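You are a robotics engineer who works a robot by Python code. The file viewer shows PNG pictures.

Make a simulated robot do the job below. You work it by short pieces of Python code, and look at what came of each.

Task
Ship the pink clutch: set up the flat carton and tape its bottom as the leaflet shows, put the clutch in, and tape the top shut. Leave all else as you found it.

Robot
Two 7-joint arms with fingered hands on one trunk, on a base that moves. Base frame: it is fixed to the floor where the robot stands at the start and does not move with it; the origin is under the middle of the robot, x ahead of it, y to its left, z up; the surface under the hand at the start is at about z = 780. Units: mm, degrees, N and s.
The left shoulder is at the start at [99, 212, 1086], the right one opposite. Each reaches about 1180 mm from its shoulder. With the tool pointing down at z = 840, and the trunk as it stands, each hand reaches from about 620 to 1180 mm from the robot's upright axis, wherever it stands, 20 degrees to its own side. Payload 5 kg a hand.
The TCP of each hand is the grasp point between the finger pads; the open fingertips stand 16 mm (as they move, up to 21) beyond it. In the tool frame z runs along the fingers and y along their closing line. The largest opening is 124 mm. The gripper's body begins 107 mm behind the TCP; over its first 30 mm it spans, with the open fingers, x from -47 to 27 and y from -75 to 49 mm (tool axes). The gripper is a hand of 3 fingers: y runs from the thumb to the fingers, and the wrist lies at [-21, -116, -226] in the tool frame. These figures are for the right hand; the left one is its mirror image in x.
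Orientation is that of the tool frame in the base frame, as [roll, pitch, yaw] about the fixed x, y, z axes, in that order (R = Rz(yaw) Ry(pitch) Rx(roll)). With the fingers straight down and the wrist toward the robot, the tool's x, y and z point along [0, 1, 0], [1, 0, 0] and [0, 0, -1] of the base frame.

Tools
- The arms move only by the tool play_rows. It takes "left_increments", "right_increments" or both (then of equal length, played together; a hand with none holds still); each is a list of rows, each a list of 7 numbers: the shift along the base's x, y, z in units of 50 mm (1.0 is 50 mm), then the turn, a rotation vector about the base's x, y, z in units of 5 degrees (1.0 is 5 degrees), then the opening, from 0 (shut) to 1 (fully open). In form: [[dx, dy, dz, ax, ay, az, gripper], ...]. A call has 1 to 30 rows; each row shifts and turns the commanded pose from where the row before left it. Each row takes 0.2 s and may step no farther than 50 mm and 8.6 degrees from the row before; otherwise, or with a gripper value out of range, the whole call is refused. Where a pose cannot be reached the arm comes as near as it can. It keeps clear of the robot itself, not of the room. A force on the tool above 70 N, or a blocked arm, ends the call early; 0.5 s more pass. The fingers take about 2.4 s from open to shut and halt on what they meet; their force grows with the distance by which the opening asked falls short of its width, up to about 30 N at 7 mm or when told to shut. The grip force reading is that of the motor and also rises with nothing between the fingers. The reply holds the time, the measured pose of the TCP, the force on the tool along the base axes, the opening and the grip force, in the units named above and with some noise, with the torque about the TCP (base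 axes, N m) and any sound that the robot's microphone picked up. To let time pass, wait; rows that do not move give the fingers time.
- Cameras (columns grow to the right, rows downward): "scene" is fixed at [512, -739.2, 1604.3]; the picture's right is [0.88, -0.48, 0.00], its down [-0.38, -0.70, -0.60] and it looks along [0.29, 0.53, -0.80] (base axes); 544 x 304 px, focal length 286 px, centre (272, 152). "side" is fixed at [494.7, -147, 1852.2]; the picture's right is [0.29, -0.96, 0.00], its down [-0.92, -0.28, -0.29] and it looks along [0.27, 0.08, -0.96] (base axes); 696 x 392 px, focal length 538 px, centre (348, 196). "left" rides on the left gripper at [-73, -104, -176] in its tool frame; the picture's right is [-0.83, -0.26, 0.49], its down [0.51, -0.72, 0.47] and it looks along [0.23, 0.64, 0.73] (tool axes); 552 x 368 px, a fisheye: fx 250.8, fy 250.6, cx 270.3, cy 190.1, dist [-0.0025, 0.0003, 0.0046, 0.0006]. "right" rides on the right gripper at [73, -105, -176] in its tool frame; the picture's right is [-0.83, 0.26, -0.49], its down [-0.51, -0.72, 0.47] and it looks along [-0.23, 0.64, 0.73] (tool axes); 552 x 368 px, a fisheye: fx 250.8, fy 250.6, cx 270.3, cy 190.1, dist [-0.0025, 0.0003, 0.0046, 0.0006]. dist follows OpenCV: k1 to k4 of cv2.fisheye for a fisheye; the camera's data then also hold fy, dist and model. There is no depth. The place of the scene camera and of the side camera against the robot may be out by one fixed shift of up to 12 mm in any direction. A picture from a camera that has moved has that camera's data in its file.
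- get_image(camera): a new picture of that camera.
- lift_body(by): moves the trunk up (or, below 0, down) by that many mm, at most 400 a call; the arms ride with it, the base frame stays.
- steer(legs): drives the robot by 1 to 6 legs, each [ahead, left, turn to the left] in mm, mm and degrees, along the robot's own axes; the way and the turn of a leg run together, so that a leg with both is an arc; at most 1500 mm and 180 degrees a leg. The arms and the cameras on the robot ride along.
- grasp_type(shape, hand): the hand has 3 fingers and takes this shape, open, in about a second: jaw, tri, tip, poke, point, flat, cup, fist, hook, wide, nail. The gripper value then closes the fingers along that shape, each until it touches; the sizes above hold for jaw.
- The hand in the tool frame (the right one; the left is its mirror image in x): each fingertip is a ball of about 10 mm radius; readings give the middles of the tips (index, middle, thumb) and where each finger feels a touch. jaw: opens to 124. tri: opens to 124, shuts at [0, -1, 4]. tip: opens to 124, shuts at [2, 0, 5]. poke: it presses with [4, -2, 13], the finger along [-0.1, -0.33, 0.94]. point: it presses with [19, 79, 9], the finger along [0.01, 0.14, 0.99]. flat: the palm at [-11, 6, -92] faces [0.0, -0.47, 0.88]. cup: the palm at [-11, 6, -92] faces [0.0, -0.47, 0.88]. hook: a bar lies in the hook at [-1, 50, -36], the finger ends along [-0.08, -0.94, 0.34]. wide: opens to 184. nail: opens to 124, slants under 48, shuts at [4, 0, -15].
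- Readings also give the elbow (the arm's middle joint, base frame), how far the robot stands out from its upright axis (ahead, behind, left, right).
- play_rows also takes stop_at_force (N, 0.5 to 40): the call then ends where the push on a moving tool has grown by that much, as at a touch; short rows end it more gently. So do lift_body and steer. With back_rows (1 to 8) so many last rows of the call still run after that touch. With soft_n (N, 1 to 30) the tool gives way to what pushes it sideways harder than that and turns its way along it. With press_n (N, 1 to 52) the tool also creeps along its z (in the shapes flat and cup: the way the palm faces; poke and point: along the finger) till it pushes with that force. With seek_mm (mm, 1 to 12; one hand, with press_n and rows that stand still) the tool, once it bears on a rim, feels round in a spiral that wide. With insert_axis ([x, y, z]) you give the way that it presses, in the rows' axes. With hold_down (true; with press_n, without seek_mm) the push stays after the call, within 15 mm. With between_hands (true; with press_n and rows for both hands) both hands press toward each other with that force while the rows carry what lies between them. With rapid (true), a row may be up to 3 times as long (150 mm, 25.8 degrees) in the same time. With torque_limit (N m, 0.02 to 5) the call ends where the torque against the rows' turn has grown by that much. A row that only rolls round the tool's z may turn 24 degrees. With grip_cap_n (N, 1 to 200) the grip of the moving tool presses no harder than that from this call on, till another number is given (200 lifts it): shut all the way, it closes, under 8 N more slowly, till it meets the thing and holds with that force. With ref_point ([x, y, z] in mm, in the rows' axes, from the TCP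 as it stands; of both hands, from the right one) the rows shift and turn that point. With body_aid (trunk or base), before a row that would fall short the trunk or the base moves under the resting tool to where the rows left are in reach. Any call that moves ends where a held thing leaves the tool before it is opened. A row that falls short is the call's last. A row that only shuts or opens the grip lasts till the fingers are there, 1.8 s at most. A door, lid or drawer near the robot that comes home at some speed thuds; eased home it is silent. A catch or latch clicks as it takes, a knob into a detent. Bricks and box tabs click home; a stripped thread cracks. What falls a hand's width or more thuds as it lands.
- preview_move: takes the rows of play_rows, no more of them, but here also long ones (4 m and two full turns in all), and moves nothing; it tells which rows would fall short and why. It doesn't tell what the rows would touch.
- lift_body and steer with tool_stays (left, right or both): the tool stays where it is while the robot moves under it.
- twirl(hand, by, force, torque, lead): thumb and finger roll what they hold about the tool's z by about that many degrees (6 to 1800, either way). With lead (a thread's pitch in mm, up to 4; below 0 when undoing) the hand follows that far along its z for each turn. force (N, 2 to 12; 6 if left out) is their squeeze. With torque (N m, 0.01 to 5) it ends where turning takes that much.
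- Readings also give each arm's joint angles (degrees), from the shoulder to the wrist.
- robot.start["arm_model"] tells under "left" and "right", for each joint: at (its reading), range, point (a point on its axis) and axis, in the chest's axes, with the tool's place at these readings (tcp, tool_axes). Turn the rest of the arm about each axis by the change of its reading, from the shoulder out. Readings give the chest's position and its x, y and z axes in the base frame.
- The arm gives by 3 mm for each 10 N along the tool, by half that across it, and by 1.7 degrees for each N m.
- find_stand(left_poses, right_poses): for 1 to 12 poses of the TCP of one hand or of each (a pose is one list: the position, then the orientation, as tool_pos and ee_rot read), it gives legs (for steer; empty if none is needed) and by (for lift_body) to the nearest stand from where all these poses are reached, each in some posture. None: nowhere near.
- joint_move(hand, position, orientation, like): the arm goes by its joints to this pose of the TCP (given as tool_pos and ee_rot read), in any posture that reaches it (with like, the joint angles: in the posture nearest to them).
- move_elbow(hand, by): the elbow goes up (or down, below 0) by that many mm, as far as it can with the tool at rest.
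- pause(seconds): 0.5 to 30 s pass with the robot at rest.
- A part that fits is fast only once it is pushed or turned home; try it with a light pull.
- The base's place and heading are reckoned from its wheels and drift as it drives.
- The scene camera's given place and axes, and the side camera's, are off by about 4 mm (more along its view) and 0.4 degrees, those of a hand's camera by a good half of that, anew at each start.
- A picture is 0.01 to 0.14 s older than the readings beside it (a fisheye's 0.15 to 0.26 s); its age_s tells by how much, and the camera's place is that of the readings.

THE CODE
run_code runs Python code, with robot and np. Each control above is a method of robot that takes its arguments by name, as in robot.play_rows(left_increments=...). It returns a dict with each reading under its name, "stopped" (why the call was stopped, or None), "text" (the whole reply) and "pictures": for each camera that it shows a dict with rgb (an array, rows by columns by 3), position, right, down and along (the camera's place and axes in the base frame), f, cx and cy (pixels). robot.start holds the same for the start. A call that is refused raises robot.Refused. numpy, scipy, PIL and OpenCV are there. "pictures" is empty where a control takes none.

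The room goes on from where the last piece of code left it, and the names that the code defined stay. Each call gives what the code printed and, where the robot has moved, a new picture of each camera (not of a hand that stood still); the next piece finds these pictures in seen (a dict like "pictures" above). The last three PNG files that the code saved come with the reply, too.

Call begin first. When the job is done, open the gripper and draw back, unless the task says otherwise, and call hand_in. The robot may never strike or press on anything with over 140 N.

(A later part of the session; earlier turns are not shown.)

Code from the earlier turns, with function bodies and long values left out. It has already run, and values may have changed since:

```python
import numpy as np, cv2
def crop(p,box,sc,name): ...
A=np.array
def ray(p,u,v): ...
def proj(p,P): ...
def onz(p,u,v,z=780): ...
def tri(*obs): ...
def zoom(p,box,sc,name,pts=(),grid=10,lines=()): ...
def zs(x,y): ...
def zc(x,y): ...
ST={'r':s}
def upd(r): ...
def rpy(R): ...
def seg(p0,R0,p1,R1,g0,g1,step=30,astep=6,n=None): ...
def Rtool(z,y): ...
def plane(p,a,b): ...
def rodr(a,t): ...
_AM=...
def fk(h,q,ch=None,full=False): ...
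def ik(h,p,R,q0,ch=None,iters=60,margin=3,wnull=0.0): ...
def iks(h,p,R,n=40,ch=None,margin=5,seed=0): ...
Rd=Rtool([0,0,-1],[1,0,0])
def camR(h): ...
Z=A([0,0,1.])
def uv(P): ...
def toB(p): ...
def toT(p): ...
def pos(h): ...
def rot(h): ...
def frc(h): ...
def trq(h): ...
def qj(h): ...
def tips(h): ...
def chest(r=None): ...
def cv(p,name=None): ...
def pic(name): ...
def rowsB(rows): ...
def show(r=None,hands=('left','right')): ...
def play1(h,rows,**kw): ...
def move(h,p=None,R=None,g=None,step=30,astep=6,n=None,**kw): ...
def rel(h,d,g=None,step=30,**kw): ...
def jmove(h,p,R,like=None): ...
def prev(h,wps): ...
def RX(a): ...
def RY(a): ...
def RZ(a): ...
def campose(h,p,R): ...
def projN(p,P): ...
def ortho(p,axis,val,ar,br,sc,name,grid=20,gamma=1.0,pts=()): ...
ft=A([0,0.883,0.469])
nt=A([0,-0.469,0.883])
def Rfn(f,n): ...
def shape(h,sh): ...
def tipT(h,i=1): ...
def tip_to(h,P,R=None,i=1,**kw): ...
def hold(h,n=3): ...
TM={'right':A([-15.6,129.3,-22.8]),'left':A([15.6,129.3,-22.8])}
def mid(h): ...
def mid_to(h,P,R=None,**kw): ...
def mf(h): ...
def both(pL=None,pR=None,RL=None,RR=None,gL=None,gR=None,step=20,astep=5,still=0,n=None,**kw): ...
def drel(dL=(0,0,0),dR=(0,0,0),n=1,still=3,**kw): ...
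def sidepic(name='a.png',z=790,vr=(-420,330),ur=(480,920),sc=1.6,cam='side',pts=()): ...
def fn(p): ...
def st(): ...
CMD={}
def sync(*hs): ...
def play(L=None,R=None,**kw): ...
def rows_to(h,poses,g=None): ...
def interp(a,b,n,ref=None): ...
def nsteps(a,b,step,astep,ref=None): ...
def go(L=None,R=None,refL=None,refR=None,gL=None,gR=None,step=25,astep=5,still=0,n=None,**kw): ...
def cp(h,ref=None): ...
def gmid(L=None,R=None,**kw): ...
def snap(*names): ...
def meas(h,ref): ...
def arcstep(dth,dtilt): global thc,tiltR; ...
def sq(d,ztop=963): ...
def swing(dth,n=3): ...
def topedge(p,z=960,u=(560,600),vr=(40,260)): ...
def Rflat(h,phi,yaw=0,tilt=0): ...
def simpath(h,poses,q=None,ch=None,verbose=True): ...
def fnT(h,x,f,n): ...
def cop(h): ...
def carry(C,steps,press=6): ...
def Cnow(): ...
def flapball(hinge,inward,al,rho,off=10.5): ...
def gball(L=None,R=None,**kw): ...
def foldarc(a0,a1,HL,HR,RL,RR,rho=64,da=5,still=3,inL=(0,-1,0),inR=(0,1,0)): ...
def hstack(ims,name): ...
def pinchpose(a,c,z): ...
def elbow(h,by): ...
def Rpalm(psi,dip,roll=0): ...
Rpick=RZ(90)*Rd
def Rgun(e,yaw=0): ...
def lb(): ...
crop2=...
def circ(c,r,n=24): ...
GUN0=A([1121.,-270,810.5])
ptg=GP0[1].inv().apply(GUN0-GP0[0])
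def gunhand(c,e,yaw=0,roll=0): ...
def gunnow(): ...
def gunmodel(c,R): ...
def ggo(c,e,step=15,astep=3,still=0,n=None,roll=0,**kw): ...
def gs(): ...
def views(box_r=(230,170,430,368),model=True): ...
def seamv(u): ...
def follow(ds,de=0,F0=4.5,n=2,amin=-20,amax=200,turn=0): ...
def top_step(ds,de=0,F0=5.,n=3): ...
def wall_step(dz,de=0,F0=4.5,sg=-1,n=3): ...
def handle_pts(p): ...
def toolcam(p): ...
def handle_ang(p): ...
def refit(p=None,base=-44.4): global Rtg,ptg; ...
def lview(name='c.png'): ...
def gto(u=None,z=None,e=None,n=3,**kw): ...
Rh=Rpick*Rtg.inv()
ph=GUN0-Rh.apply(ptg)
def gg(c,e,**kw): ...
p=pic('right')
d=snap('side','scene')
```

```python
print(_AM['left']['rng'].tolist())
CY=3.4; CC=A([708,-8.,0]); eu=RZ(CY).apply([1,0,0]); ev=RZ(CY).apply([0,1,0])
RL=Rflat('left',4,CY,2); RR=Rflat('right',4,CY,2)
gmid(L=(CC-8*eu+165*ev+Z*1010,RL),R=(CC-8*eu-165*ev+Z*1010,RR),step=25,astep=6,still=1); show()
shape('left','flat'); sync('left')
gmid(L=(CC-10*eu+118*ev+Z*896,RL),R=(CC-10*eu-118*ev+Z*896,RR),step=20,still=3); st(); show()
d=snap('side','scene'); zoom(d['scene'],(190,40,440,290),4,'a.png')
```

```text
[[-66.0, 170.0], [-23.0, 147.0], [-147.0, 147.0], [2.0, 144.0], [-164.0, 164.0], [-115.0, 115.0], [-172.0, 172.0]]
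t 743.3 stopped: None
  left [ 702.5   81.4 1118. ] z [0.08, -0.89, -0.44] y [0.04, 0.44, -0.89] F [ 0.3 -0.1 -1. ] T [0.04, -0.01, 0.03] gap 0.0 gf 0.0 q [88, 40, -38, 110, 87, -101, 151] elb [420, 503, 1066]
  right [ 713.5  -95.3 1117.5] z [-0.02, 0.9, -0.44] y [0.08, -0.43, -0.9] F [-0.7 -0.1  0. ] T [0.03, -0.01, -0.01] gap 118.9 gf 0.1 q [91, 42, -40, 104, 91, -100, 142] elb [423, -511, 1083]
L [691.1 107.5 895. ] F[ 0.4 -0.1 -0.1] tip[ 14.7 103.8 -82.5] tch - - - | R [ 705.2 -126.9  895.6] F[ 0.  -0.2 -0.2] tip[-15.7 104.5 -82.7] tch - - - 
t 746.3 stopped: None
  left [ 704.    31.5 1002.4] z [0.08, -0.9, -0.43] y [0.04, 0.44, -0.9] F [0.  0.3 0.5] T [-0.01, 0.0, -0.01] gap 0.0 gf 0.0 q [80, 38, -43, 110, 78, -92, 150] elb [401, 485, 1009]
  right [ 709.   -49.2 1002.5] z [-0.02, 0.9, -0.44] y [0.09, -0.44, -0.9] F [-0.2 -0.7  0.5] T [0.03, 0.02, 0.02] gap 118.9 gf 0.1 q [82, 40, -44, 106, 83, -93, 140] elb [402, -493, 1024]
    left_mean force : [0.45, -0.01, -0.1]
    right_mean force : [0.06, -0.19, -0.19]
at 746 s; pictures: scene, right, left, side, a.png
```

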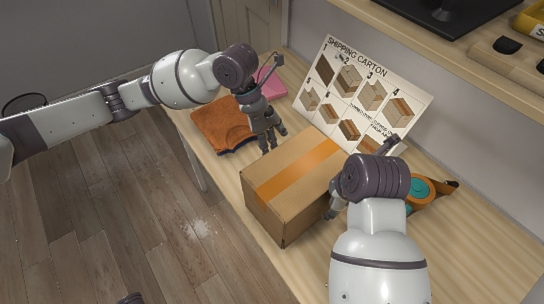

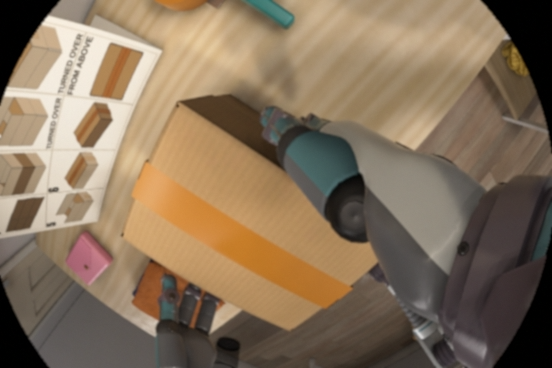

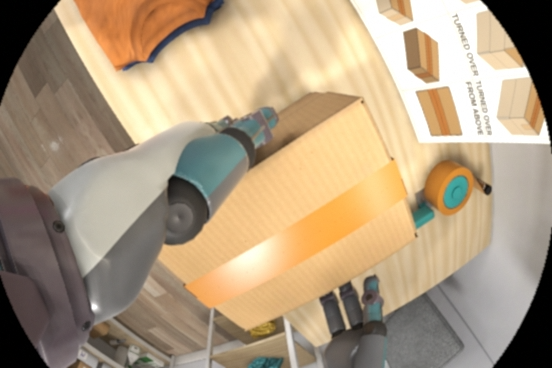

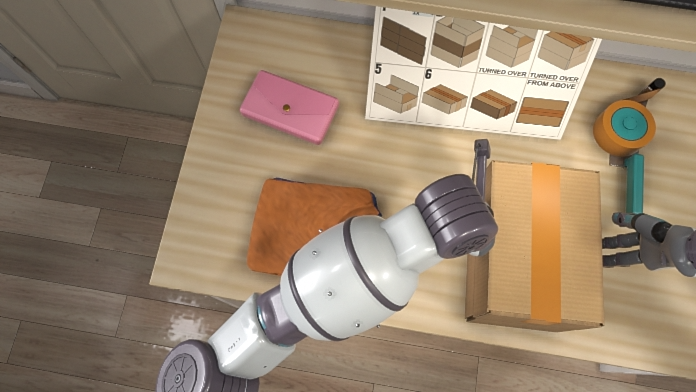

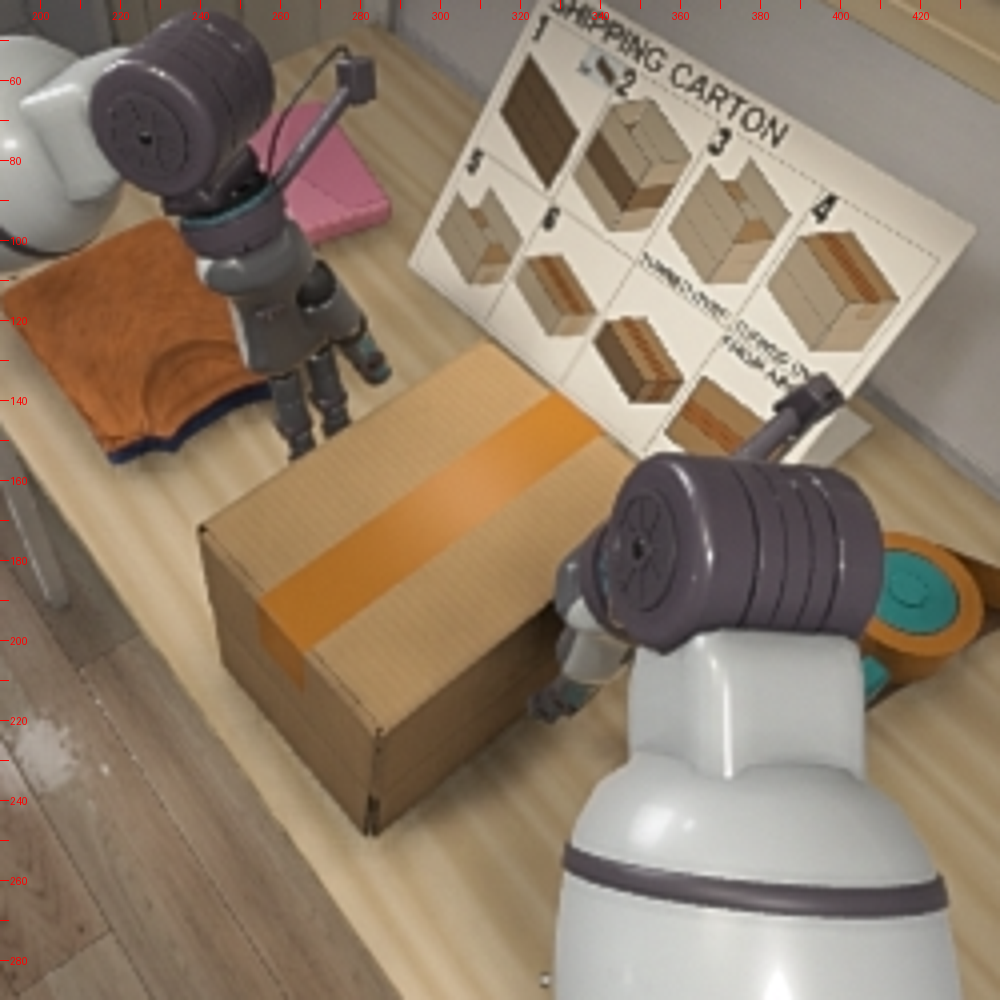

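```python
drel(-11*ev,11*ev,n=3); st()
for k in range(8):
    drel(-1.5*ev,1.5*ev,n=1); st()
    if min(abs(mf('left')[1]),abs(mf('right')[1]))>4: break
C0=A([708,-8,877.5])
def turnpath(C0,C1,ang,n,yaw0=CY,yaw1=CY):
    out={}
    for h in('left','right'):
        p,R=CMD[h]; ps=[]
        for t in np.arange(1,n+1)/n:
            Q=RZ(yaw0+(yaw1-yaw0)*t)*RY(ang*t)*RZ(-yaw0); ps.append((C0+(A(C1)-C0)*t+Q.apply(p-C0),Q*R))
        out[h]=ps
    return out
tp=turnpath(C0,A([725,-8,965.]),-90,6)
for h in tp: simpath(h,tp[h]+[(tp[h][-1][0]-[0,0,52],tp[h][-1][1])])
```

```text
L [690.7  98.4 896.4] F[-0.   0.2 -0.2] tip[ 14.7 103.8 -82.5] tch - - - | R [ 705.1 -116.4  895.8] F[ 0.1 -0.  -0.3] tip[-15.7 104.5 -82.7] tch - - - 
L [690.3  95.8 896.1] F[-0.2  0.  -0.2] tip[ 14.7 103.8 -82.5] tch - - - | R [ 705.7 -115.   895.9] F[ 0.2  0.4 -0.1] tip[-15.7 104.5 -82.7] tch - - - 
L [691.   93.7 895.1] F[ 0.2  0.1 -0.1] tip[ 14.7 103.8 -82.5] tch - - - | R [ 705.4 -112.7  895.4] F[-0.1  0.4  0.1] tip[-15.7 104.5 -82.7] tch - - - 
L [691.5  93.1 895.9] F[-0.1  0.1  0.2] tip[ 14.7 103.8 -82.5] tch - - - | R [ 705.  -110.5  894.6] F[-0.3  0.1 -0.2] tip[-15.7 104.5 -82.7] tch - - - 
L [692.6  91.8 895. ] F[ 0.   0.4 -0.1] tip[ 15.5 104.5 -82.8] tch - [ 16. 104. -73.] - | R [ 704.5 -109.8  895.3] F[-0.2 -0.5 -0.1] tip[-15.7 104.5 -82.7] tch - - - 
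L [690.9  88.9 896. ] F[ 0.   1.5 -0.3] tip[ 14.8 104.  -83.6] tch [-16.  91. -74.] [ 15. 105. -75.] - | R [ 705.2 -108.4  895.8] F[-0.2 -1.6 -0.3] tip[-15.1 106.2 -83.3] tch [ 17.  91. -74.] [-15. 105. -74.] - 
L [692.3  90.1 895.8] F[-0.1  3.1  1.1] tip[ 14.7 104.3 -82.8] tch [-16.  91. -75.] [ 14. 105. -75.] - | R [ 704.7 -109.   896.1] F[ 0.4 -3.1  0.1] tip[-15.4 104.8 -82.5] tch [ 16.  92. -74.] [-15. 106. -75.] - 
L [692.4  90.3 895.7] F[-0.2  4.7  0.8] tip[ 14.5 104.5 -84.7] tch [-16.  90. -75.] [ 16. 104. -76.] [-51.  33. -73.] | R [ 704.6 -107.9  895.6] F[ 0.3 -4.8 -0.7] tip[-15.4 104.8 -82.5] tch [ 16.  91. -74.] [-15. 106. -75.] [ 50.  33. -74.] 
l [ 675.    9. 1013.] q [ 78.  40. -45. 122.  65. -86. 153.] e 0.1 elb [384. 500. 998.] wr [ 580.  156. 1198.]
l [ 648.    8. 1014.] q [ 73.  43. -47. 132.  49. -80. 154.] e 0.2 elb [351. 522. 985.] wr [ 508.  152. 1171.]
l [ 625.    6. 1009.] q [ 66.  46. -49. 138.  29. -73. 154.] e 0.0 elb [312. 537. 965.] wr [ 450.  148. 1126.]
l [609.   5. 997.] q [ 58.  47. -52. 141.   6. -63. 154.] e 0.0 elb [266. 544. 937.] wr [ 408.  145. 1067.]
l [599.   4. 981.] q [ 48.  47. -53. 139. -19. -52. 157.] e 0.0 elb [215. 542. 907.] wr [388. 144. 999.]
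l [598.   4. 963.] q [ 38.  43. -49. 132. -45. -39. 165.] e 0.0 elb [164. 521. 870.] wr [389. 144. 928.]
l [598.   4. 911.] q [ 32.  40. -45. 127. -54. -32. 169.] e 0.0 elb [127. 500. 846.] wr [389. 144. 876.]
r [ 678.  -29. 1013.] q [ 78.  43. -44. 119.  72. -84. 142.] e 0.2 elb [ 372. -517. 1012.] wr [ 601. -186. 1198.]
r [ 651.  -31. 1014.] q [ 72.  48. -44. 130.  58. -74. 142.] e 0.3 elb [ 328. -547.  999.] wr [ 529. -191. 1171.]
r [ 628.  -33. 1009.] q [ 63.  51. -43. 137.  40. -63. 143.] e 0.0 elb [ 279. -567.  982.] wr [ 470. -194. 1126.]
r [611. -34. 997.] q [ 52.  53. -43. 139.  18. -51. 144.] e 0.0 elb [ 225. -574.  955.] wr [ 429. -197. 1067.]
r [602. -35. 981.] q [ 40.  50. -39. 137.  -5. -37. 146.] e 0.0 elb [ 168. -561.  915.] wr [ 408. -198.  999.]
r [601. -35. 963.] q [ 28.  41. -31. 131. -28. -20. 148.] e 0.0 elb [ 103. -510.  855.] wr [ 409. -198.  928.]
r [601. -35. 911.] q [ 23.  36. -29. 126. -33. -13. 149.] e 0.0 elb [  70. -480.  832.] wr [ 409. -198.  876.]
at 755 s; pictures: scene, right, left, side
```

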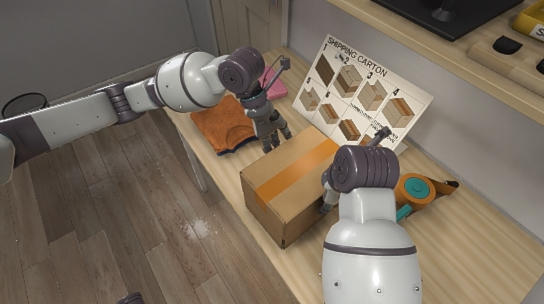

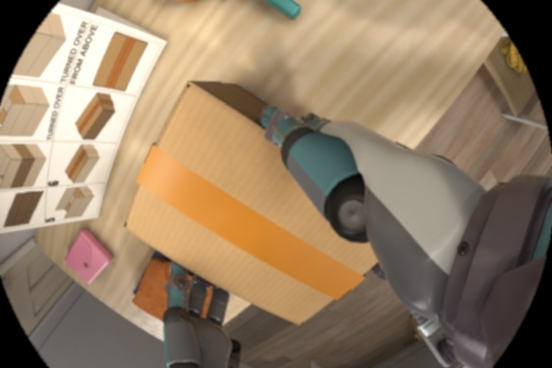

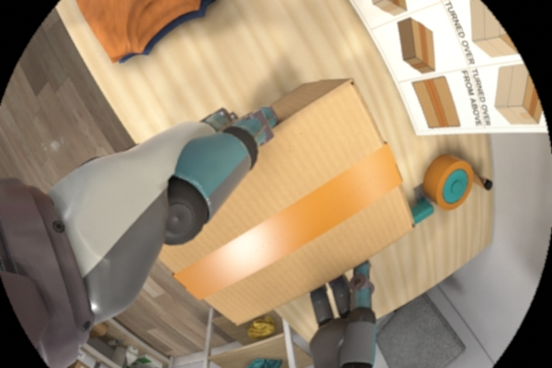

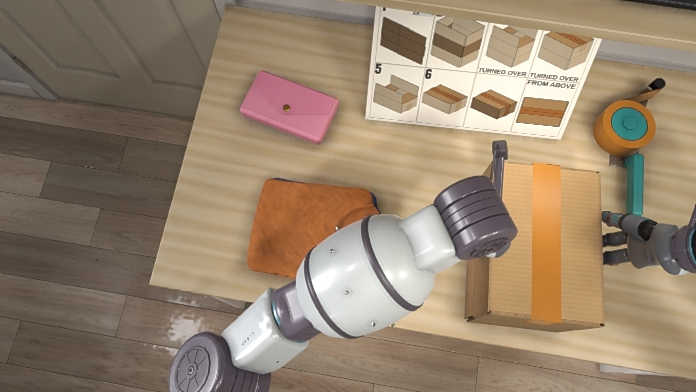

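```python
sync()
Cloc=rot('right').inv().apply(C0-pos('right')); RCl=rot('right').inv()*RZ(CY)
def Cst():
    R=rot('right')*RCl; R2=rot('left')*RCl2
    print('C',Cnow(),'rpy',R.as_euler('xyz',degrees=True),R2.as_euler('xyz',degrees=True),'F',mf('left'),mf('right'),'q',qj('left').round().astype(int).tolist(),qj('right').round().astype(int).tolist(),ST['r']['stopped'] or '',{k:v for k,v in ST['r'].items() if 'heard' in k} or '')
RCl2=rot('left').inv()*RZ(CY)
O=np.zeros(3)
carry(Cnow(),[(O,O)]*3+[([0,0,4],O)]*3+[([1.5,0,8],[0,0,-CY/10])]*10+[(O,O)]*3,press=7); Cst(); st()
d=snap('scene','side')
carry(Cnow(),[([1.3,0,0],[0,-3,0])]*15+[(O,O)]*3,press=7); Cst(); st()
```

```text
C [723.8  -8.1 969.1] rpy [-0.6  0.   0.1] [0.5 0.1 0.1] F [ 0.2  6.7 -0.7] [-0.  -7.3 -0.4] q [90, 32, -42, 105, 83, -100, 150] [91, 35, -43, 105, 85, -99, 149]  
L [712.3  90.9 988.7] F[ 0.2  6.7 -0.7] tip[ 15.3 103.2 -82.6] tch [-16.  91. -75.] [ 16. 104. -74.] [-50.  34. -73.] | R [ 714.6 -107.4  988.2] F[-0.  -7.3 -0.4] tip[-15.4 104.8 -82.5] tch [ 16.  91. -75.] [-16. 104. -75.] [ 52.  34. -73.] 
C [742.5  -8.3 968.6] rpy [ -0.4 -45.    0.1] [  0.3 -45.2   0.4] F [-0.3  6.8 -0.4] [ 0.  -6.8 -0.7] q [70, 44, -43, 136, 38, -75, 147] [70, 47, -43, 136, 41, -72, 147]  
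L [722.2  90.9 976.1] F[-0.3  6.8 -0.4] tip[ 14.3 104.2 -82.3] tch [-17.  91. -74.] [ 15. 105. -75.] [-53.  34. -74.] | R [ 722.9 -107.7  975.3] F[ 0.  -6.8 -0.7] tip[-15.4 104.8 -82.5] tch [ 16.  91. -75.] [-15. 105. -75.] [ 52.  33. -73.]
at 764 s; pictures: scene, right, left, side
```

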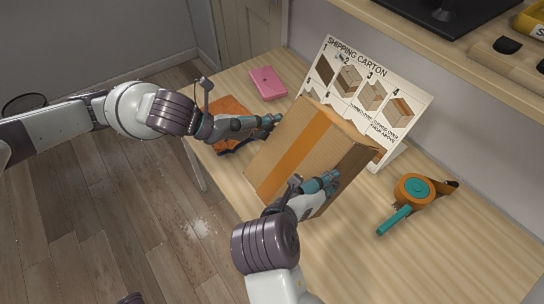

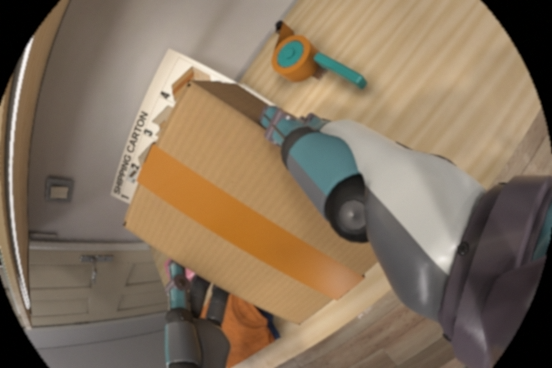

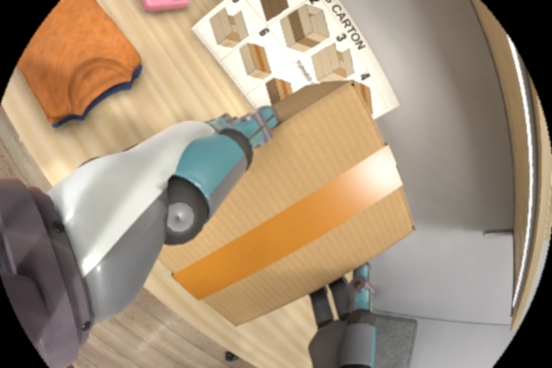

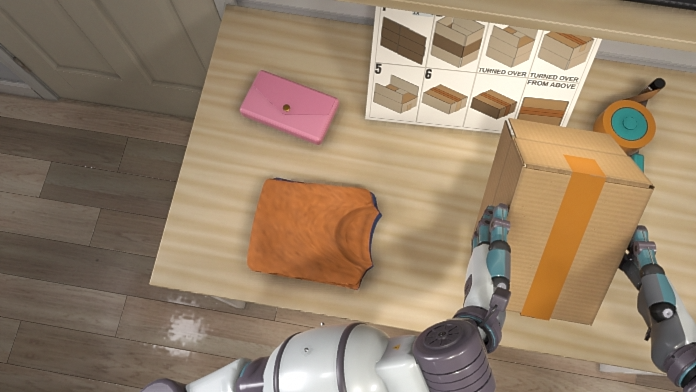

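```python
DC=snap('side','scene')
carry(Cnow(),[([1.0,0,0],[0,-3,0])]*15+[([0,0,-7],O)]*6+[(O,O)]*3,press=7); Cst(); st()
for k in range(8):
    carry(Cnow(),[([0,0,-2.5],O)]+[(O,O)]*3,press=7); Cst()
    if mf('left')[2]+mf('right')[2]>0.3: break
d=snap('side','scene')
zoom(d['side'],(440,100,696,392),3.5,'a.png',grid=0)
```

```text
C [757.7  -8.8 926.8] rpy [ 146.8  -89.7 -147.5] [-68.8 -89.7  69.4] F [ 0.   7.1 -0.4] [ 0.1 -7.2 -0.8] q [28, 32, -32, 124, -33, -21, 146] [26, 33, -30, 125, -32, -19, 146]  
L [738.9  91.8 917. ] F[ 0.   7.1 -0.4] tip[ 14.3 104.2 -82.3] tch [-15.  91. -74.] [ 16. 104. -75.] [-55.  34. -73.] | R [ 738.5 -108.1  917.1] F[ 0.1 -7.2 -0.8] tip[-15.4 104.8 -82.5] tch [ 16.  90. -74.] [-15. 104. -74.] [ 50.  33. -74.] 
C [757.6  -9.9 926.5] rpy [ 164.5  -89.7 -165.3] [-56.4 -89.6  57.2] F [ 0.2  7.8 -0.8] [ 0.1 -7.8 -0.9] q [28, 32, -32, 124, -34, -21, 146] [26, 33, -29, 124, -32, -18, 146]  
C [757.6  -7.7 922.9] rpy [ 140.4  -89.7 -140.9] [-66.7 -89.7  67. ] F [ 0.   6.5 -0.3] [ 0.1 -6.6 -0.9] q [28, 32, -32, 124, -34, -20, 146] [26, 33, -29, 124, -32, -18, 146]  
C [759.   -9.9 919.2] rpy [ 176.3  -89.9 -177.1] [-88.7 -89.8  89.4] F [-0.2  7.5 -0.4] [ 0.3 -7.8 -1.1] q [27, 31, -32, 124, -34, -20, 146] [26, 32, -29, 124, -32, -18, 146]  
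C [757.5  -9.1 919.5] rpy [ 164.3  -89.5 -165. ] [-45.1 -89.7  45.6] F [ 0.7  7.  -1.2] [-0.6 -6.7  0.1] q [27, 31, -32, 124, -34, -20, 146] [25, 32, -29, 124, -33, -17, 146]  
C [758.5  -7.8 915.4] rpy [ 146.5  -89.8 -147.2] [-88.8 -89.8  89.6] F [ 0.3  7.8 -0.5] [-0.  -7.3 -0.4] q [26, 31, -31, 123, -34, -19, 146] [25, 32, -29, 124, -33, -17, 146]  
C [757.9  -7.7 914.1] rpy [ 160.8  -89.6 -161.3] [-49.5 -89.8  50.1] F [ 0.7  6.9 -0.8] [-0.6 -7.1  0.1] q [26, 30, -31, 123, -34, -18, 146] [25, 31, -28, 123, -33, -16, 146]  
C [757.6  -7.9 911.4] rpy [-161.3  -89.3  160.8] [-89.7 -90.   90.1] F [-0.2  7.  -0.5] [-0.3 -6.7  0.9] q [26, 30, -31, 123, -35, -18, 146] [24, 31, -28, 123, -33, -16, 146]
at 779 s; pictures: scene, right, left, side, a.png
```

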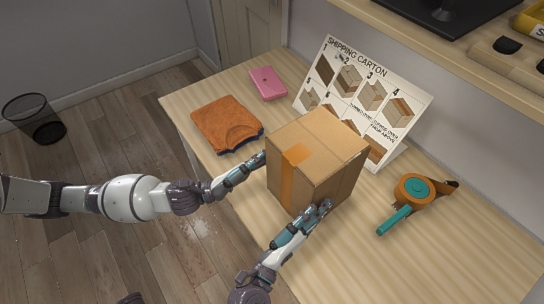

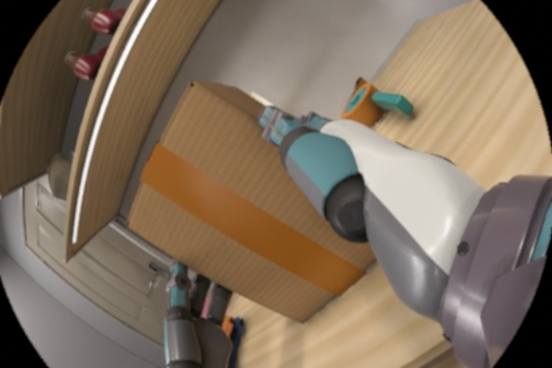

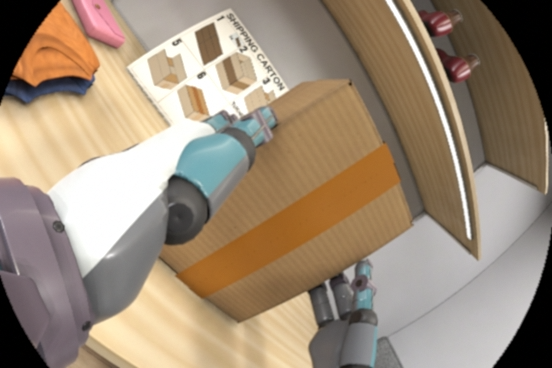

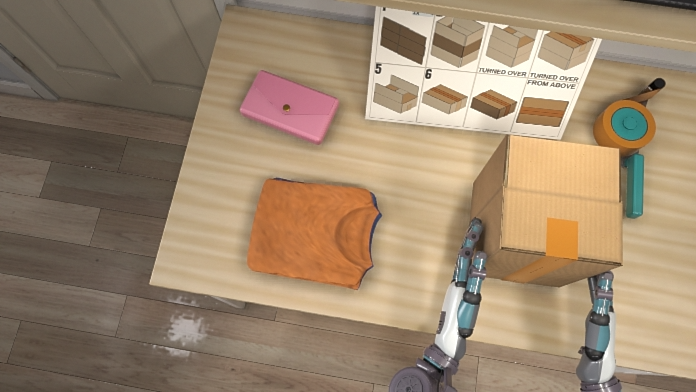

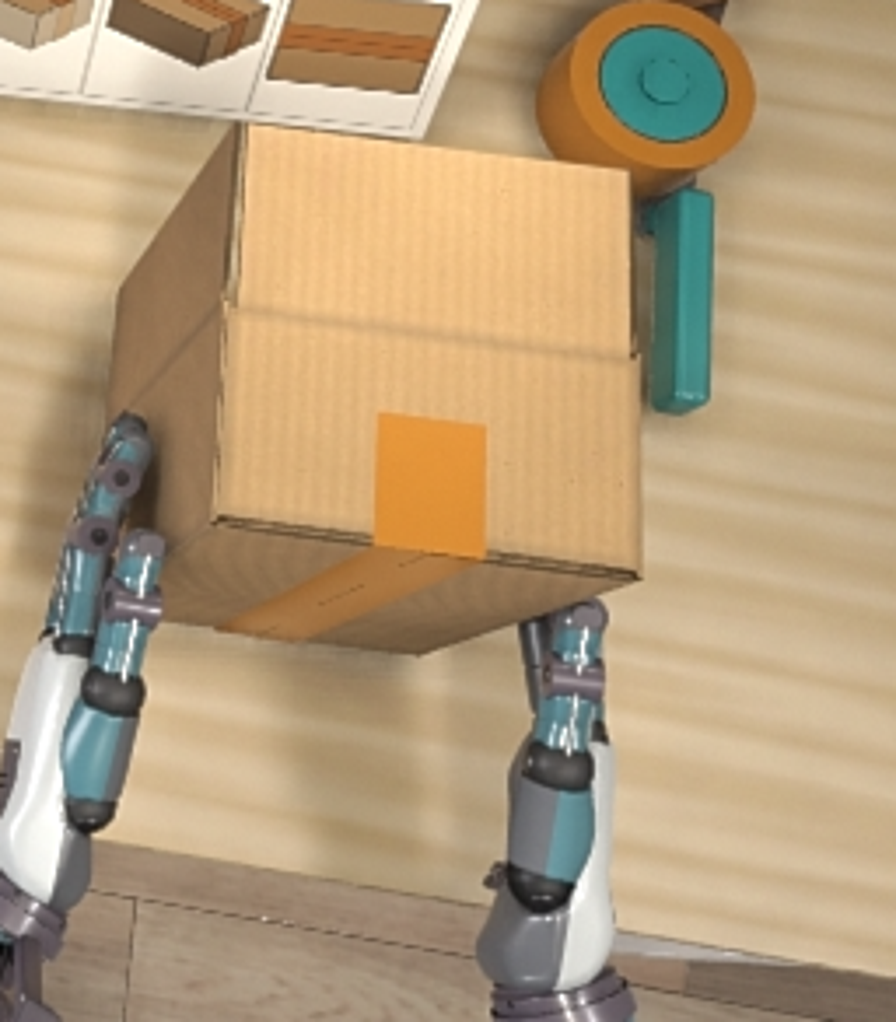

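```python
sync()
drel([0,4,0],[0,-4,0],n=3,still=1); drel([0,30,0],[0,-30,0],n=3); st()
RL=Rflat('left',-6,0,2); RR=Rflat('right',-6,0,2)
for h,sg,R in(('left',1,RL),('right',-1,RR)):
    a=CMD[h]; b=(A([692,-8+sg*135,892])-R.apply(TM[h]),R); c=(b[0]+[0,-sg*35,75],R)
    simpath(h,interp(a,b,4,TM[h])+[c])
gmid(L=([692,127,892],RL),R=([692,-143,892],RR),step=25,astep=5,still=2); st(); show()
d=snap('side','scene')
hstack([ortho(d['side'],'z',1046,(-140,120),(620,900),2.6,None),ortho(d['scene'],'z',1046,(-140,120),(620,900),2.6,None)],'a.png')
```

```text
L [738.9 119.9 900.2] F[0.1 0.3 0.2] tip[ 15.1 103.8 -82.4] tch - - - | R [ 738.7 -137.8  902.6] F[-0.1  0.3 -0.6] tip[-14.7 104.6 -82.7] tch - - - 
l [636.  47. 951.] q [ 47.  50. -44. 134.   3. -46. 148.] e 0.0 elb [203. 564. 925.] wr [ 437.  196. 1004.]
l [654.  48. 983.] q [ 66.  51. -47. 132.  41. -65. 146.] e 0.2 elb [290. 569. 988.] wr [ 497.  198. 1115.]
l [685.  49. 999.] q [ 79.  46. -47. 120.  70. -81. 145.] e 0.1 elb [ 362.  538. 1023.] wr [ 598.  200. 1185.]
l [719.  50. 996.] q [ 86.  38. -49. 100.  90. -95. 145.] e 0.0 elb [ 421.  489. 1042.] wr [ 719.  202. 1200.]
l [ 719.   15. 1071.] q [ 93.  34. -48. 100.  92. -99. 151.] e 0.0 elb [ 456.  461. 1073.] wr [ 719.  167. 1275.]
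r [634. -63. 952.] q [ 45.  53. -42. 134.   4. -43. 149.] e 0.0 elb [ 190. -576.  940.] wr [ 435. -212. 1003.]
r [653. -64. 984.] q [ 66.  55. -47. 133.  43. -62. 146.] e 0.2 elb [ 276. -584. 1007.] wr [ 495. -214. 1115.]
r [ 684.  -65. 1000.] q [ 79.  49. -48. 120.  72. -78. 144.] e 0.1 elb [ 350. -553. 1037.] wr [ 597. -216. 1185.]
r [719. -66. 996.] q [ 87.  41. -50. 100.  92. -94. 144.] e 0.0 elb [ 412. -502. 1053.] wr [ 719. -218. 1200.]
r [ 719.  -31. 1071.] q [ 93.  37. -49. 100.  94. -98. 150.] e 0.0 elb [ 447. -475. 1083.] wr [ 719. -183. 1275.]
L [690.  121.8 890.9] F[-0.1 -0.1 -0.4] tip[ 15.1 103.8 -82.4] tch - - - | R [ 690.7 -137.3  891.6] F[0.1 0.2 0.1] tip[-14.7 104.6 -82.7] tch - - - 
t 786.4 stopped: None
  left [716.8  47.1 996.7] z [-0.04, -0.91, -0.42] y [-0.09, 0.42, -0.9] F [ 0.4  0.1 -0.8] T [-0.02, -0.03, 0.01] gap 0.1 gf 0.1 q [84, 38, -46, 101, 89, -95, 145] elb [419, 484, 1028]
  right [718.9 -62.  996.6] z [-0.04, 0.91, -0.42] y [-0.11, -0.42, -0.9] F [0.8 0.4 0.8] T [-0.01, -0.02, 0.02] gap 0.3 gf 0.0 q [85, 40, -47, 100, 91, -95, 144] elb [409, -492, 1040]
    left_mean force : [-0.05, -0.06, -0.38]
    right_mean force : [0.04, 0.2, 0.12]
at 786 s; pictures: scene, right, left, side, a.png
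```

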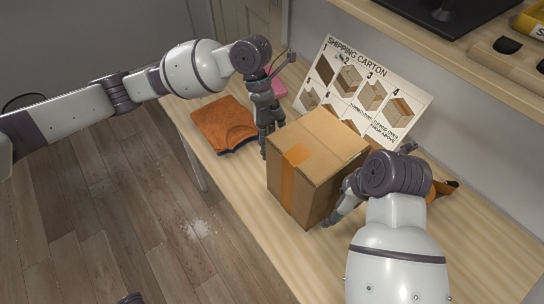

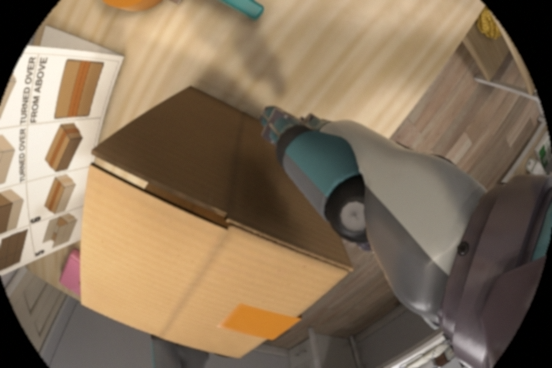

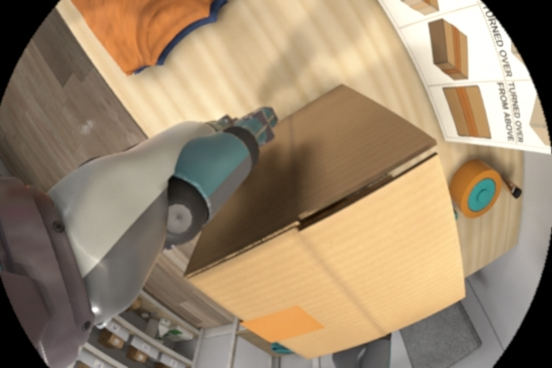

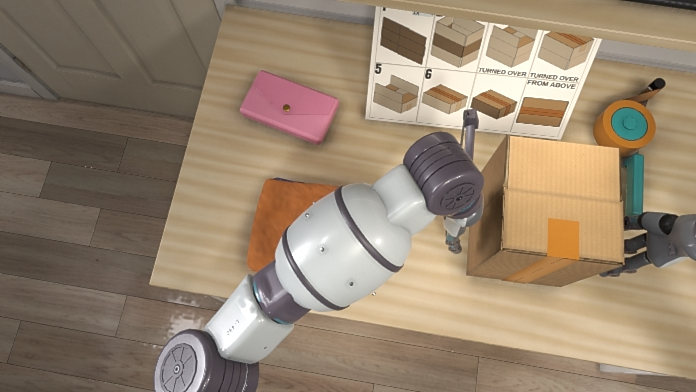

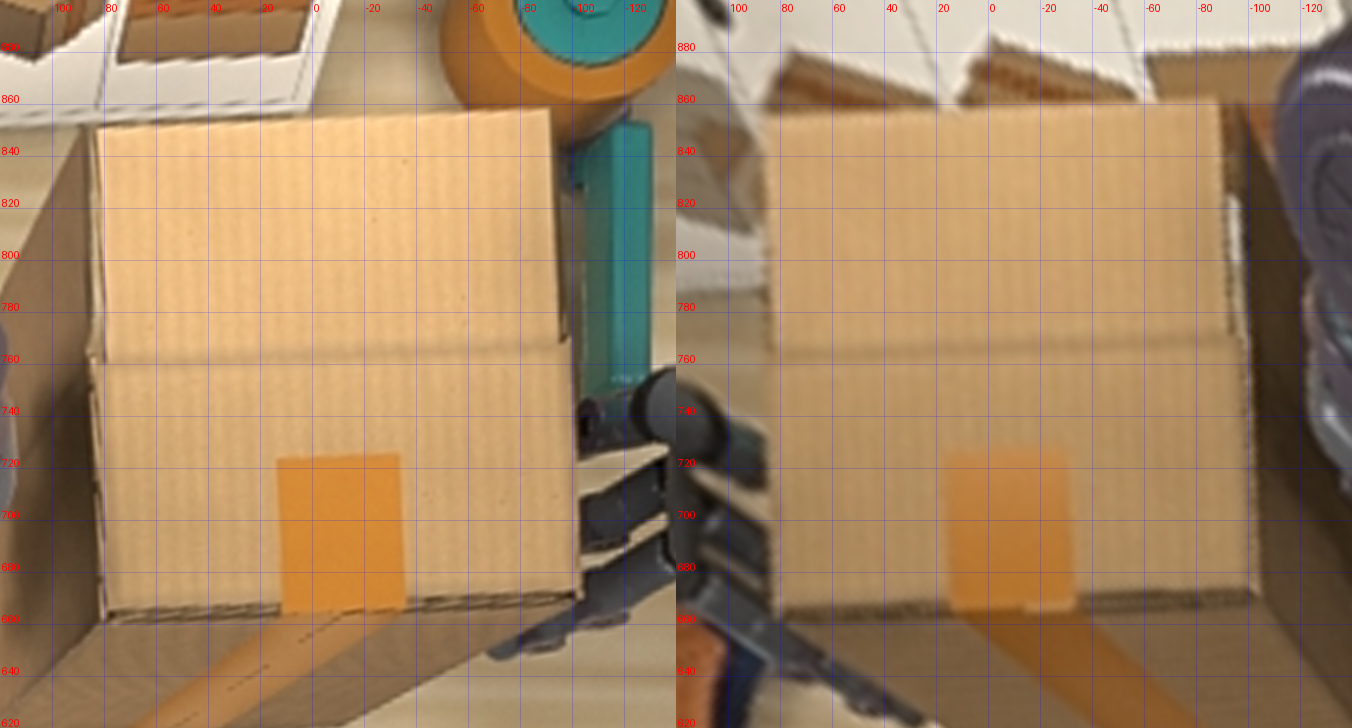

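```python
CY=2.5; eu=RZ(CY).apply([1,0,0]); ev=RZ(CY).apply([0,1,0]); C0=A([761,-7.,913])
RL=Rflat('left',-6,CY,2); RR=Rflat('right',-6,CY,2)
P=C0-66*eu-Z*21
gmid(L=(P+107*ev,RL),R=(P-107*ev,RR),step=8,still=3); st()
for k in range(12):
    drel(-1.5*ev,1.5*ev,n=1); st()
    if min(abs(mf('left')[1]),abs(mf('right')[1]))>4: break
sync()
Cloc=rot('right').inv().apply(C0-pos('right')); RCl=rot('right').inv()*RZ(CY); RCl2=rot('left').inv()*RZ(CY)
tp=turnpath(C0+[0,0,50],A([705,-8,963.]),-90,3,CY,0)
for h in tp:
    ps=[(p+[0,0,50]*0 if False else p,R) for p,R in tp[h]]
carry(Cnow(),[(O,O)]*3+[([0,0,4],O)]*3+[([-1,0,7],[0,0,-CY/6])]*6+[(O,O)]*3,press=7); Cst(); st()
tp=turnpath(Cnow(),A([705,-8,963.]),-90,5,0,0)
for h in tp: simpath(h,tp[h]+[(tp[h][-1][0]-[0,0,86],tp[h][-1][1])])
```

```text
L [687.9  91.7 890.3] F[-0.4  0.1 -0. ] tip[ 15.1 103.8 -82.4] tch - - - | R [ 699.5 -111.4  891.1] F[0. 0. 0.] tip[-14.7 104.6 -82.7] tch - - - 
L [688.5  89.9 890.7] F[0.1 0.4 0. ] tip[ 15.1 103.8 -82.4] tch - [ 15. 105. -73.] - | R [ 697.3 -110.6  891.6] F[ 0.4 -0.3 -0.1] tip[-14.7 104.6 -82.7] tch - - - 
L [689.3  89.7 891.2] F[-0.1  1.4  0.1] tip[ 15.1 103.8 -82.4] tch - [ 15. 105. -74.] - | R [ 697.7 -111.   889.7] F[ 0.  -1.5  0.5] tip[-14.7 104.6 -82.7] tch [ 16.  91. -74.] [-15. 105. -75.] - 
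L [688.2  88.2 890.1] F[-0.3  2.6 -0.1] tip[ 15.1 103.8 -82.4] tch [-16.  91. -74.] [ 15. 105. -75.] - | R [ 697.6 -110.6  890.1] F[ 0.2 -2.2  0.1] tip[-14.3 105.1 -84.3] tch [ 16.  91. -74.] [-15. 105. -75.] - 
L [688.3  88.1 890.4] F[-0.2  3.6 -0.6] tip[ 15.1 103.8 -82.4] tch [-16.  91. -74.] [ 14. 104. -76.] - | R [ 698.2 -109.3  891.1] F[ 0.4 -3.5  0.2] tip[-14.5 104.3 -82.9] tch [ 16.  90. -75.] [-16. 105. -75.] - 
L [687.7  88.4 892.9] F[-0.3  6.8 -0.2] tip[ 14.7 105.  -82.7] tch [-16.  91. -74.] [ 15. 104. -75.] [-31. -34. -71.] | R [ 698.1 -109.6  893.6] F[ 0.7 -6.8 -0.8] tip[-15.2 104.5 -85.3] tch [ 16.  90. -75.] [-15. 105. -76.] - 
C [754.9  -7.1 964.2] rpy [-0.1  0.1  0. ] [0.4 0.  0.1] F [-0.1  7.3 -0.5] [-0.1 -7.5 -0.7] q [89, 34, -46, 101, 90, -99, 151] [90, 36, -47, 101, 92, -99, 150]  
L [687.6  92.7 945.2] F[-0.1  7.3 -0.5] tip[ 15.  104.2 -82. ] tch [-16.  91. -74.] [ 16. 105. -74.] - | R [ 687.6 -107.   945.1] F[-0.1 -7.5 -0.7] tip[-14.8 104.2 -83.4] tch [ 16.  91. -75.] [-15. 105. -75.] - 
l [ 680.   15. 1032.] q [ 83.  40. -46. 117.  76. -88. 150.] e 0.3 elb [ 403.  502. 1030.] wr [ 616.  167. 1226.]
l [ 652.   15. 1008.] q [ 75.  45. -48. 129.  57. -77. 150.] e 0.0 elb [ 352.  535. 1005.] wr [ 532.  167. 1173.]
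l [632.  15. 980.] q [ 65.  49. -51. 136.  32. -65. 150.] e 0.0 elb [296. 555. 974.] wr [ 467.  166. 1100.]
l [622.  15. 951.] q [ 52.  49. -51. 136.   3. -51. 152.] e 0.0 elb [233. 557. 933.] wr [ 427.  166. 1013.]
l [620.  15. 922.] q [ 39.  44. -46. 129. -28. -34. 158.] e 0.1 elb [165. 529. 878.] wr [416. 166. 922.]
l [620.  15. 836.] q [ 31.  39. -42. 120. -40. -25. 163.] e 0.3 elb [119. 495. 842.] wr [416. 166. 836.]
r [ 681.  -30. 1032.] q [ 84.  43. -47. 117.  78. -87. 149.] e 0.0 elb [ 394. -514. 1039.] wr [ 619. -182. 1227.]
r [ 653.  -30. 1009.] q [ 75.  48. -48. 129.  59. -75. 149.] e 0.0 elb [ 341. -548. 1017.] wr [ 534. -182. 1175.]
r [633. -30. 981.] q [ 65.  52. -49. 136.  34. -63. 150.] e 0.0 elb [ 284. -568.  987.] wr [ 469. -182. 1102.]
r [622. -31. 952.] q [ 51.  52. -49. 136.   5. -49. 152.] e 0.0 elb [ 223. -569.  946.] wr [ 429. -183. 1016.]
r [620. -31. 924.] q [ 37.  46. -43. 130. -26. -32. 158.] e 0.1 elb [ 154. -538.  888.] wr [ 416. -183.  925.]
r [620. -31. 838.] q [ 29.  40. -40. 121. -38. -23. 162.] e 0.2 elb [ 109. -502.  849.] wr [ 416. -183.  839.]
at 797 s; pictures: scene, right, left, side
```

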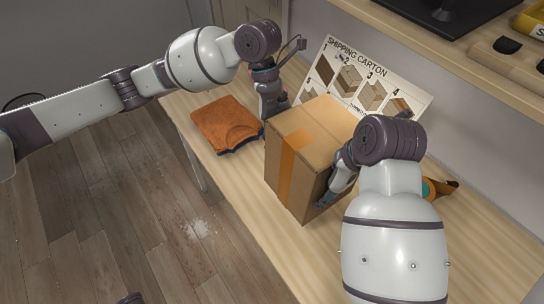

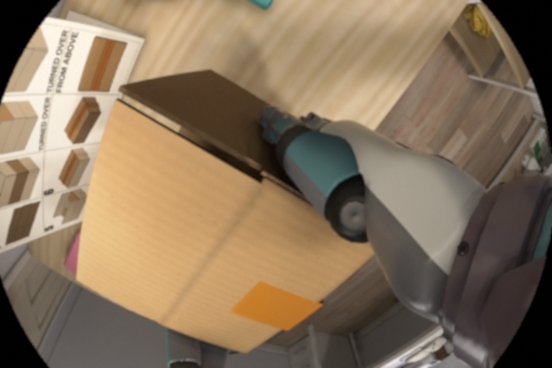

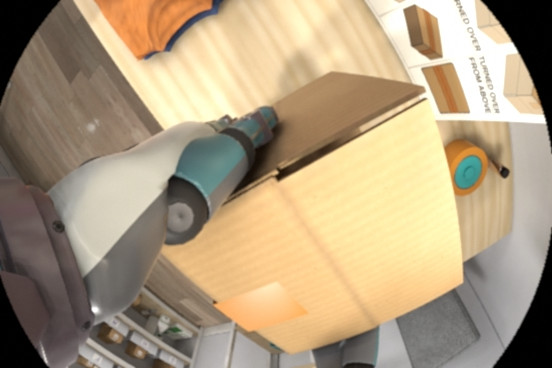

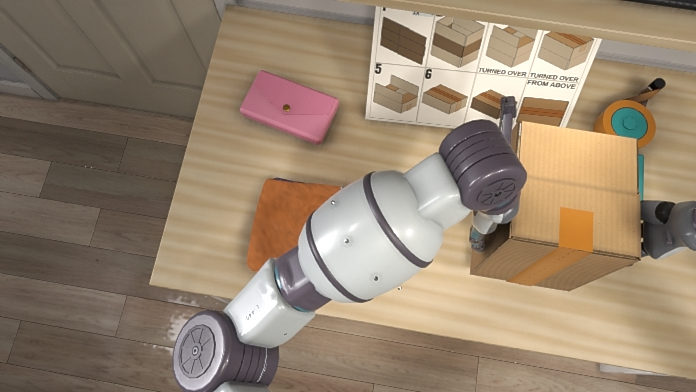

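```python
carry(Cnow(),[([-1.5,0,0.3],[0,-3,0])]*15+[(O,O)]*3,press=7); Cst(); st()
carry(Cnow(),[([-2.0,0,0],[0,-3,0])]*15+[([0,0,-7],O)]*9+[(O,O)]*3,press=7); Cst(); st()
d=snap('side','scene')
zoom(d['scene'],(190,60,440,304),4,'a.png')
```

```text
C [731.6  -8.4 969.2] rpy [ -0.4 -45.    0.4] [  0.2 -45.2   0.1] F [ 0.   7.  -1.5] [ 0.2 -6.9 -0.2] q [69, 46, -47, 133, 45, -72, 149] [70, 49, -47, 133, 48, -70, 148]  
L [698.1  91.2 907.7] F[ 0.   7.  -1.5] tip[ 15.  104.7 -82.5] tch [-16.  91. -74.] [ 15. 105. -75.] - | R [ 698.  -108.6  908.5] F[ 0.2 -6.9 -0.2] tip[-14.8 104.2 -83.4] tch [ 16.  90. -75.] [-15. 105. -75.] - 
C [702.2  -8.  905.7] rpy [-66.8 -89.7  66.4] [-90.8 -89.8  91.2] F [-0.1  6.7 -1. ] [ 0.1 -6.5 -0.4] q [28, 36, -37, 124, -28, -24, 149] [27, 38, -35, 124, -26, -24, 148]  
L [720.9  91.6 838.3] F[-0.1  6.7 -1. ] tip[ 15.  104.7 -82.5] tch [-16.  91. -74.] [ 15. 105. -74.] - | R [ 720.7 -108.2  838.8] F[ 0.1 -6.5 -0.4] tip[-14.8 104.2 -83.4] tch [ 16.  91. -74.] [-15. 104. -74.] -
at 808 s; pictures: scene, right, left, side, a.png
```

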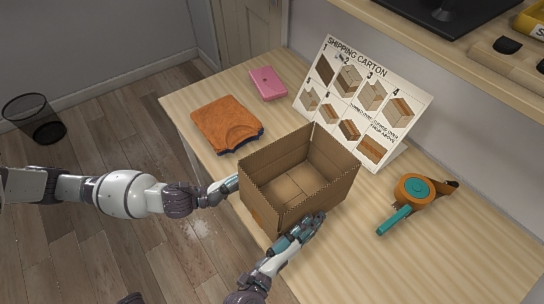

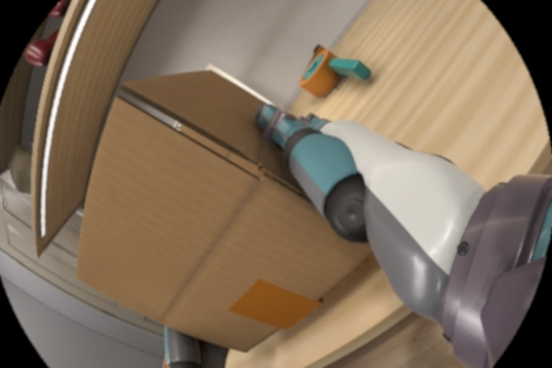

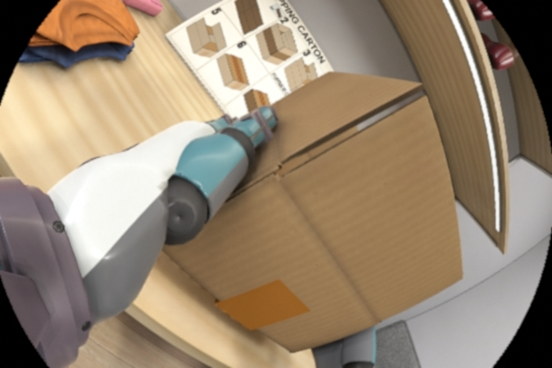

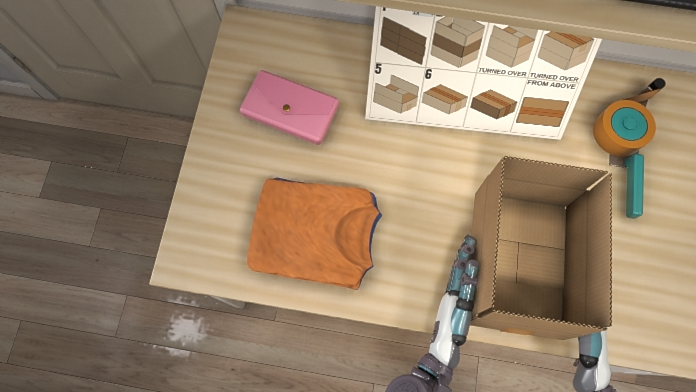

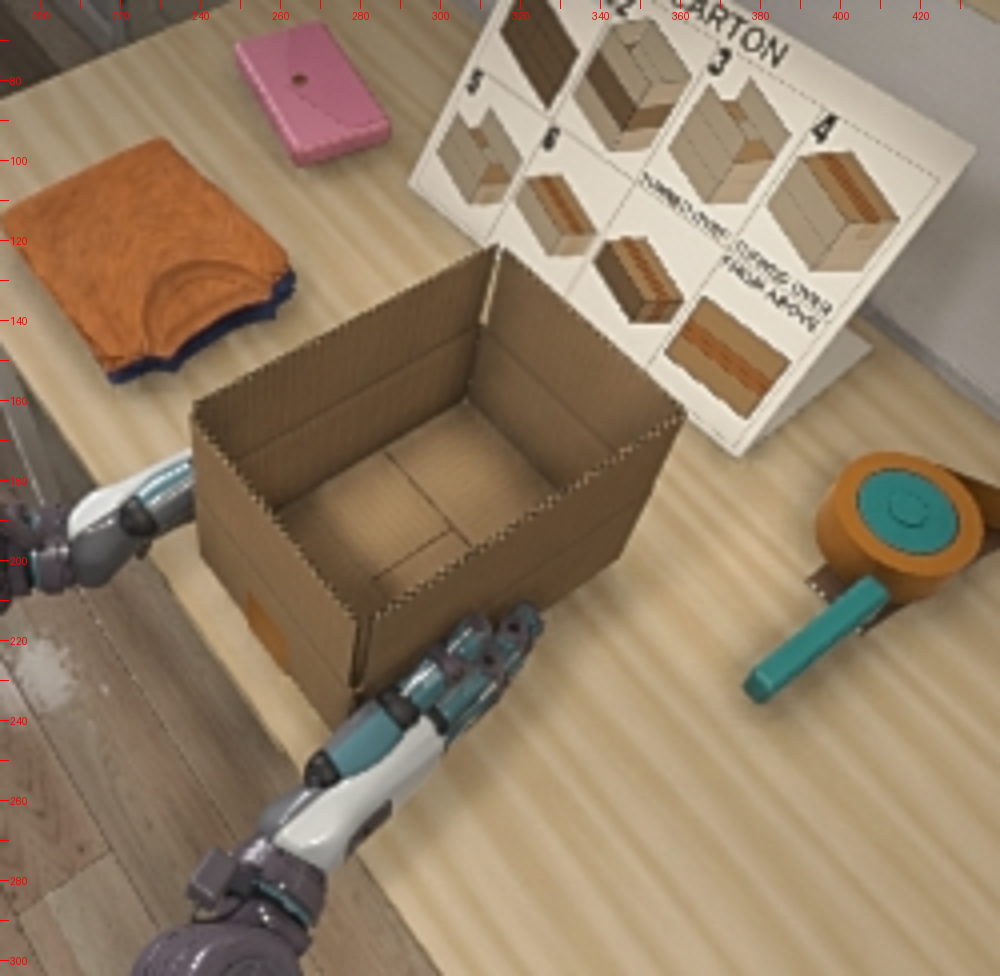

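```python
carry(Cnow(),[([0,0,-5],O)]*4+[(O,O)]*3,press=7); Cst()
for k in range(8):
    carry(Cnow(),[([0,0,-2.5],O)]+[(O,O)]*3,press=7); Cst()
    if mf('left')[2]+mf('right')[2]>0.2: break
sync()
drel([0,4,0],[0,-4,0],n=3,still=1); drel([0,30,5],[0,-30,5],n=3); st()
drel([-20,20,120],[-20,-60,120],n=6,still=1); st()
d=snap('side','scene')
hstack([ortho(d['side'],'z',975,(-140,120),(540,880),2.6,None),ortho(d['scene'],'z',975,(-140,120),(540,880),2.6,None)],'a.png')
hstack([ortho(DC['side'],'z',806,(370,620),(860,1080),2.8,None),ortho(DC['scene'],'z',806,(370,620),(860,1080),2.8,None)],'b.png')
hstack([crop2(DC['side'],(230,60,350,150),7),crop2(DC['scene'],(240,58,300,108),10)],'c.png')
```

```text
C [702.1  -7.1 885.2] rpy [-66.8 -89.7  66.4] [-141.2  -89.9  141.6] F [ 0.2  7.1 -1. ] [-0.3 -7.1 -0.4] q [26, 34, -35, 121, -30, -22, 149] [25, 36, -34, 122, -27, -21, 148]  
C [701.9  -7.3 883.3] rpy [-42.9 -89.7  42.5] [-129.9  -89.8  130.2] F [-0.2  7.3 -0.7] [ 0.4 -7.1 -0.5] q [26, 34, -35, 121, -30, -21, 148] [25, 36, -34, 122, -27, -21, 148]  
C [702.5  -8.1 881.4] rpy [-66.8 -89.7  66.4] [-129.9  -89.8  130.2] F [-0.4  7.1 -0.5] [ 0.2 -7.2 -0.7] q [26, 34, -35, 121, -30, -21, 148] [24, 36, -33, 122, -28, -20, 148]  
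C [700.9  -7.5 879.5] rpy [-42.9 -89.7  42.5] [-157.2  -89.7  157.5] F [-0.1  7.3 -0.6] [ 0.1 -7.1 -0.6] q [25, 34, -35, 120, -30, -20, 148] [24, 36, -33, 121, -28, -20, 148]  
C [700.4  -6.8 875.9] rpy [-90.4 -89.8  90.2] [-140.2  -89.7  140.5] F [ 0.4  7.6 -0.4] [ 0.  -7.5  0.1] q [25, 34, -34, 120, -31, -20, 148] [24, 35, -33, 121, -28, -20, 148]  
C [702.2  -6.3 874.6] rpy [-114.2  -89.8  113.9] [-157.2  -89.7  157.5] F [-0.6  6.6  0.3] [ 0.4 -6.2  0.1] q [25, 33, -34, 120, -31, -20, 148] [24, 35, -33, 121, -28, -19, 148]  
L [722.4 119.2 811.4] F[-0.2  0.4  0.1] tip[ 15.3 104.4 -82.9] tch - - - | R [ 722.8 -135.5  813. ] F[-0.1 -0.3  0.2] tip[-15.8 103.9 -82.5] tch - - - 
L [701.7 139.2 933.8] F[ 0.5 -0.4  1.1] tip[ 15.3 104.4 -82.9] tch - - - | R [ 703.3 -194.   932.9] F[-0.  -0.3 -0.4] tip[-15.8 103.9 -82.5] tch - - -
at 821 s; pictures: scene, right, left, side, a.png, b.png, c.png
```

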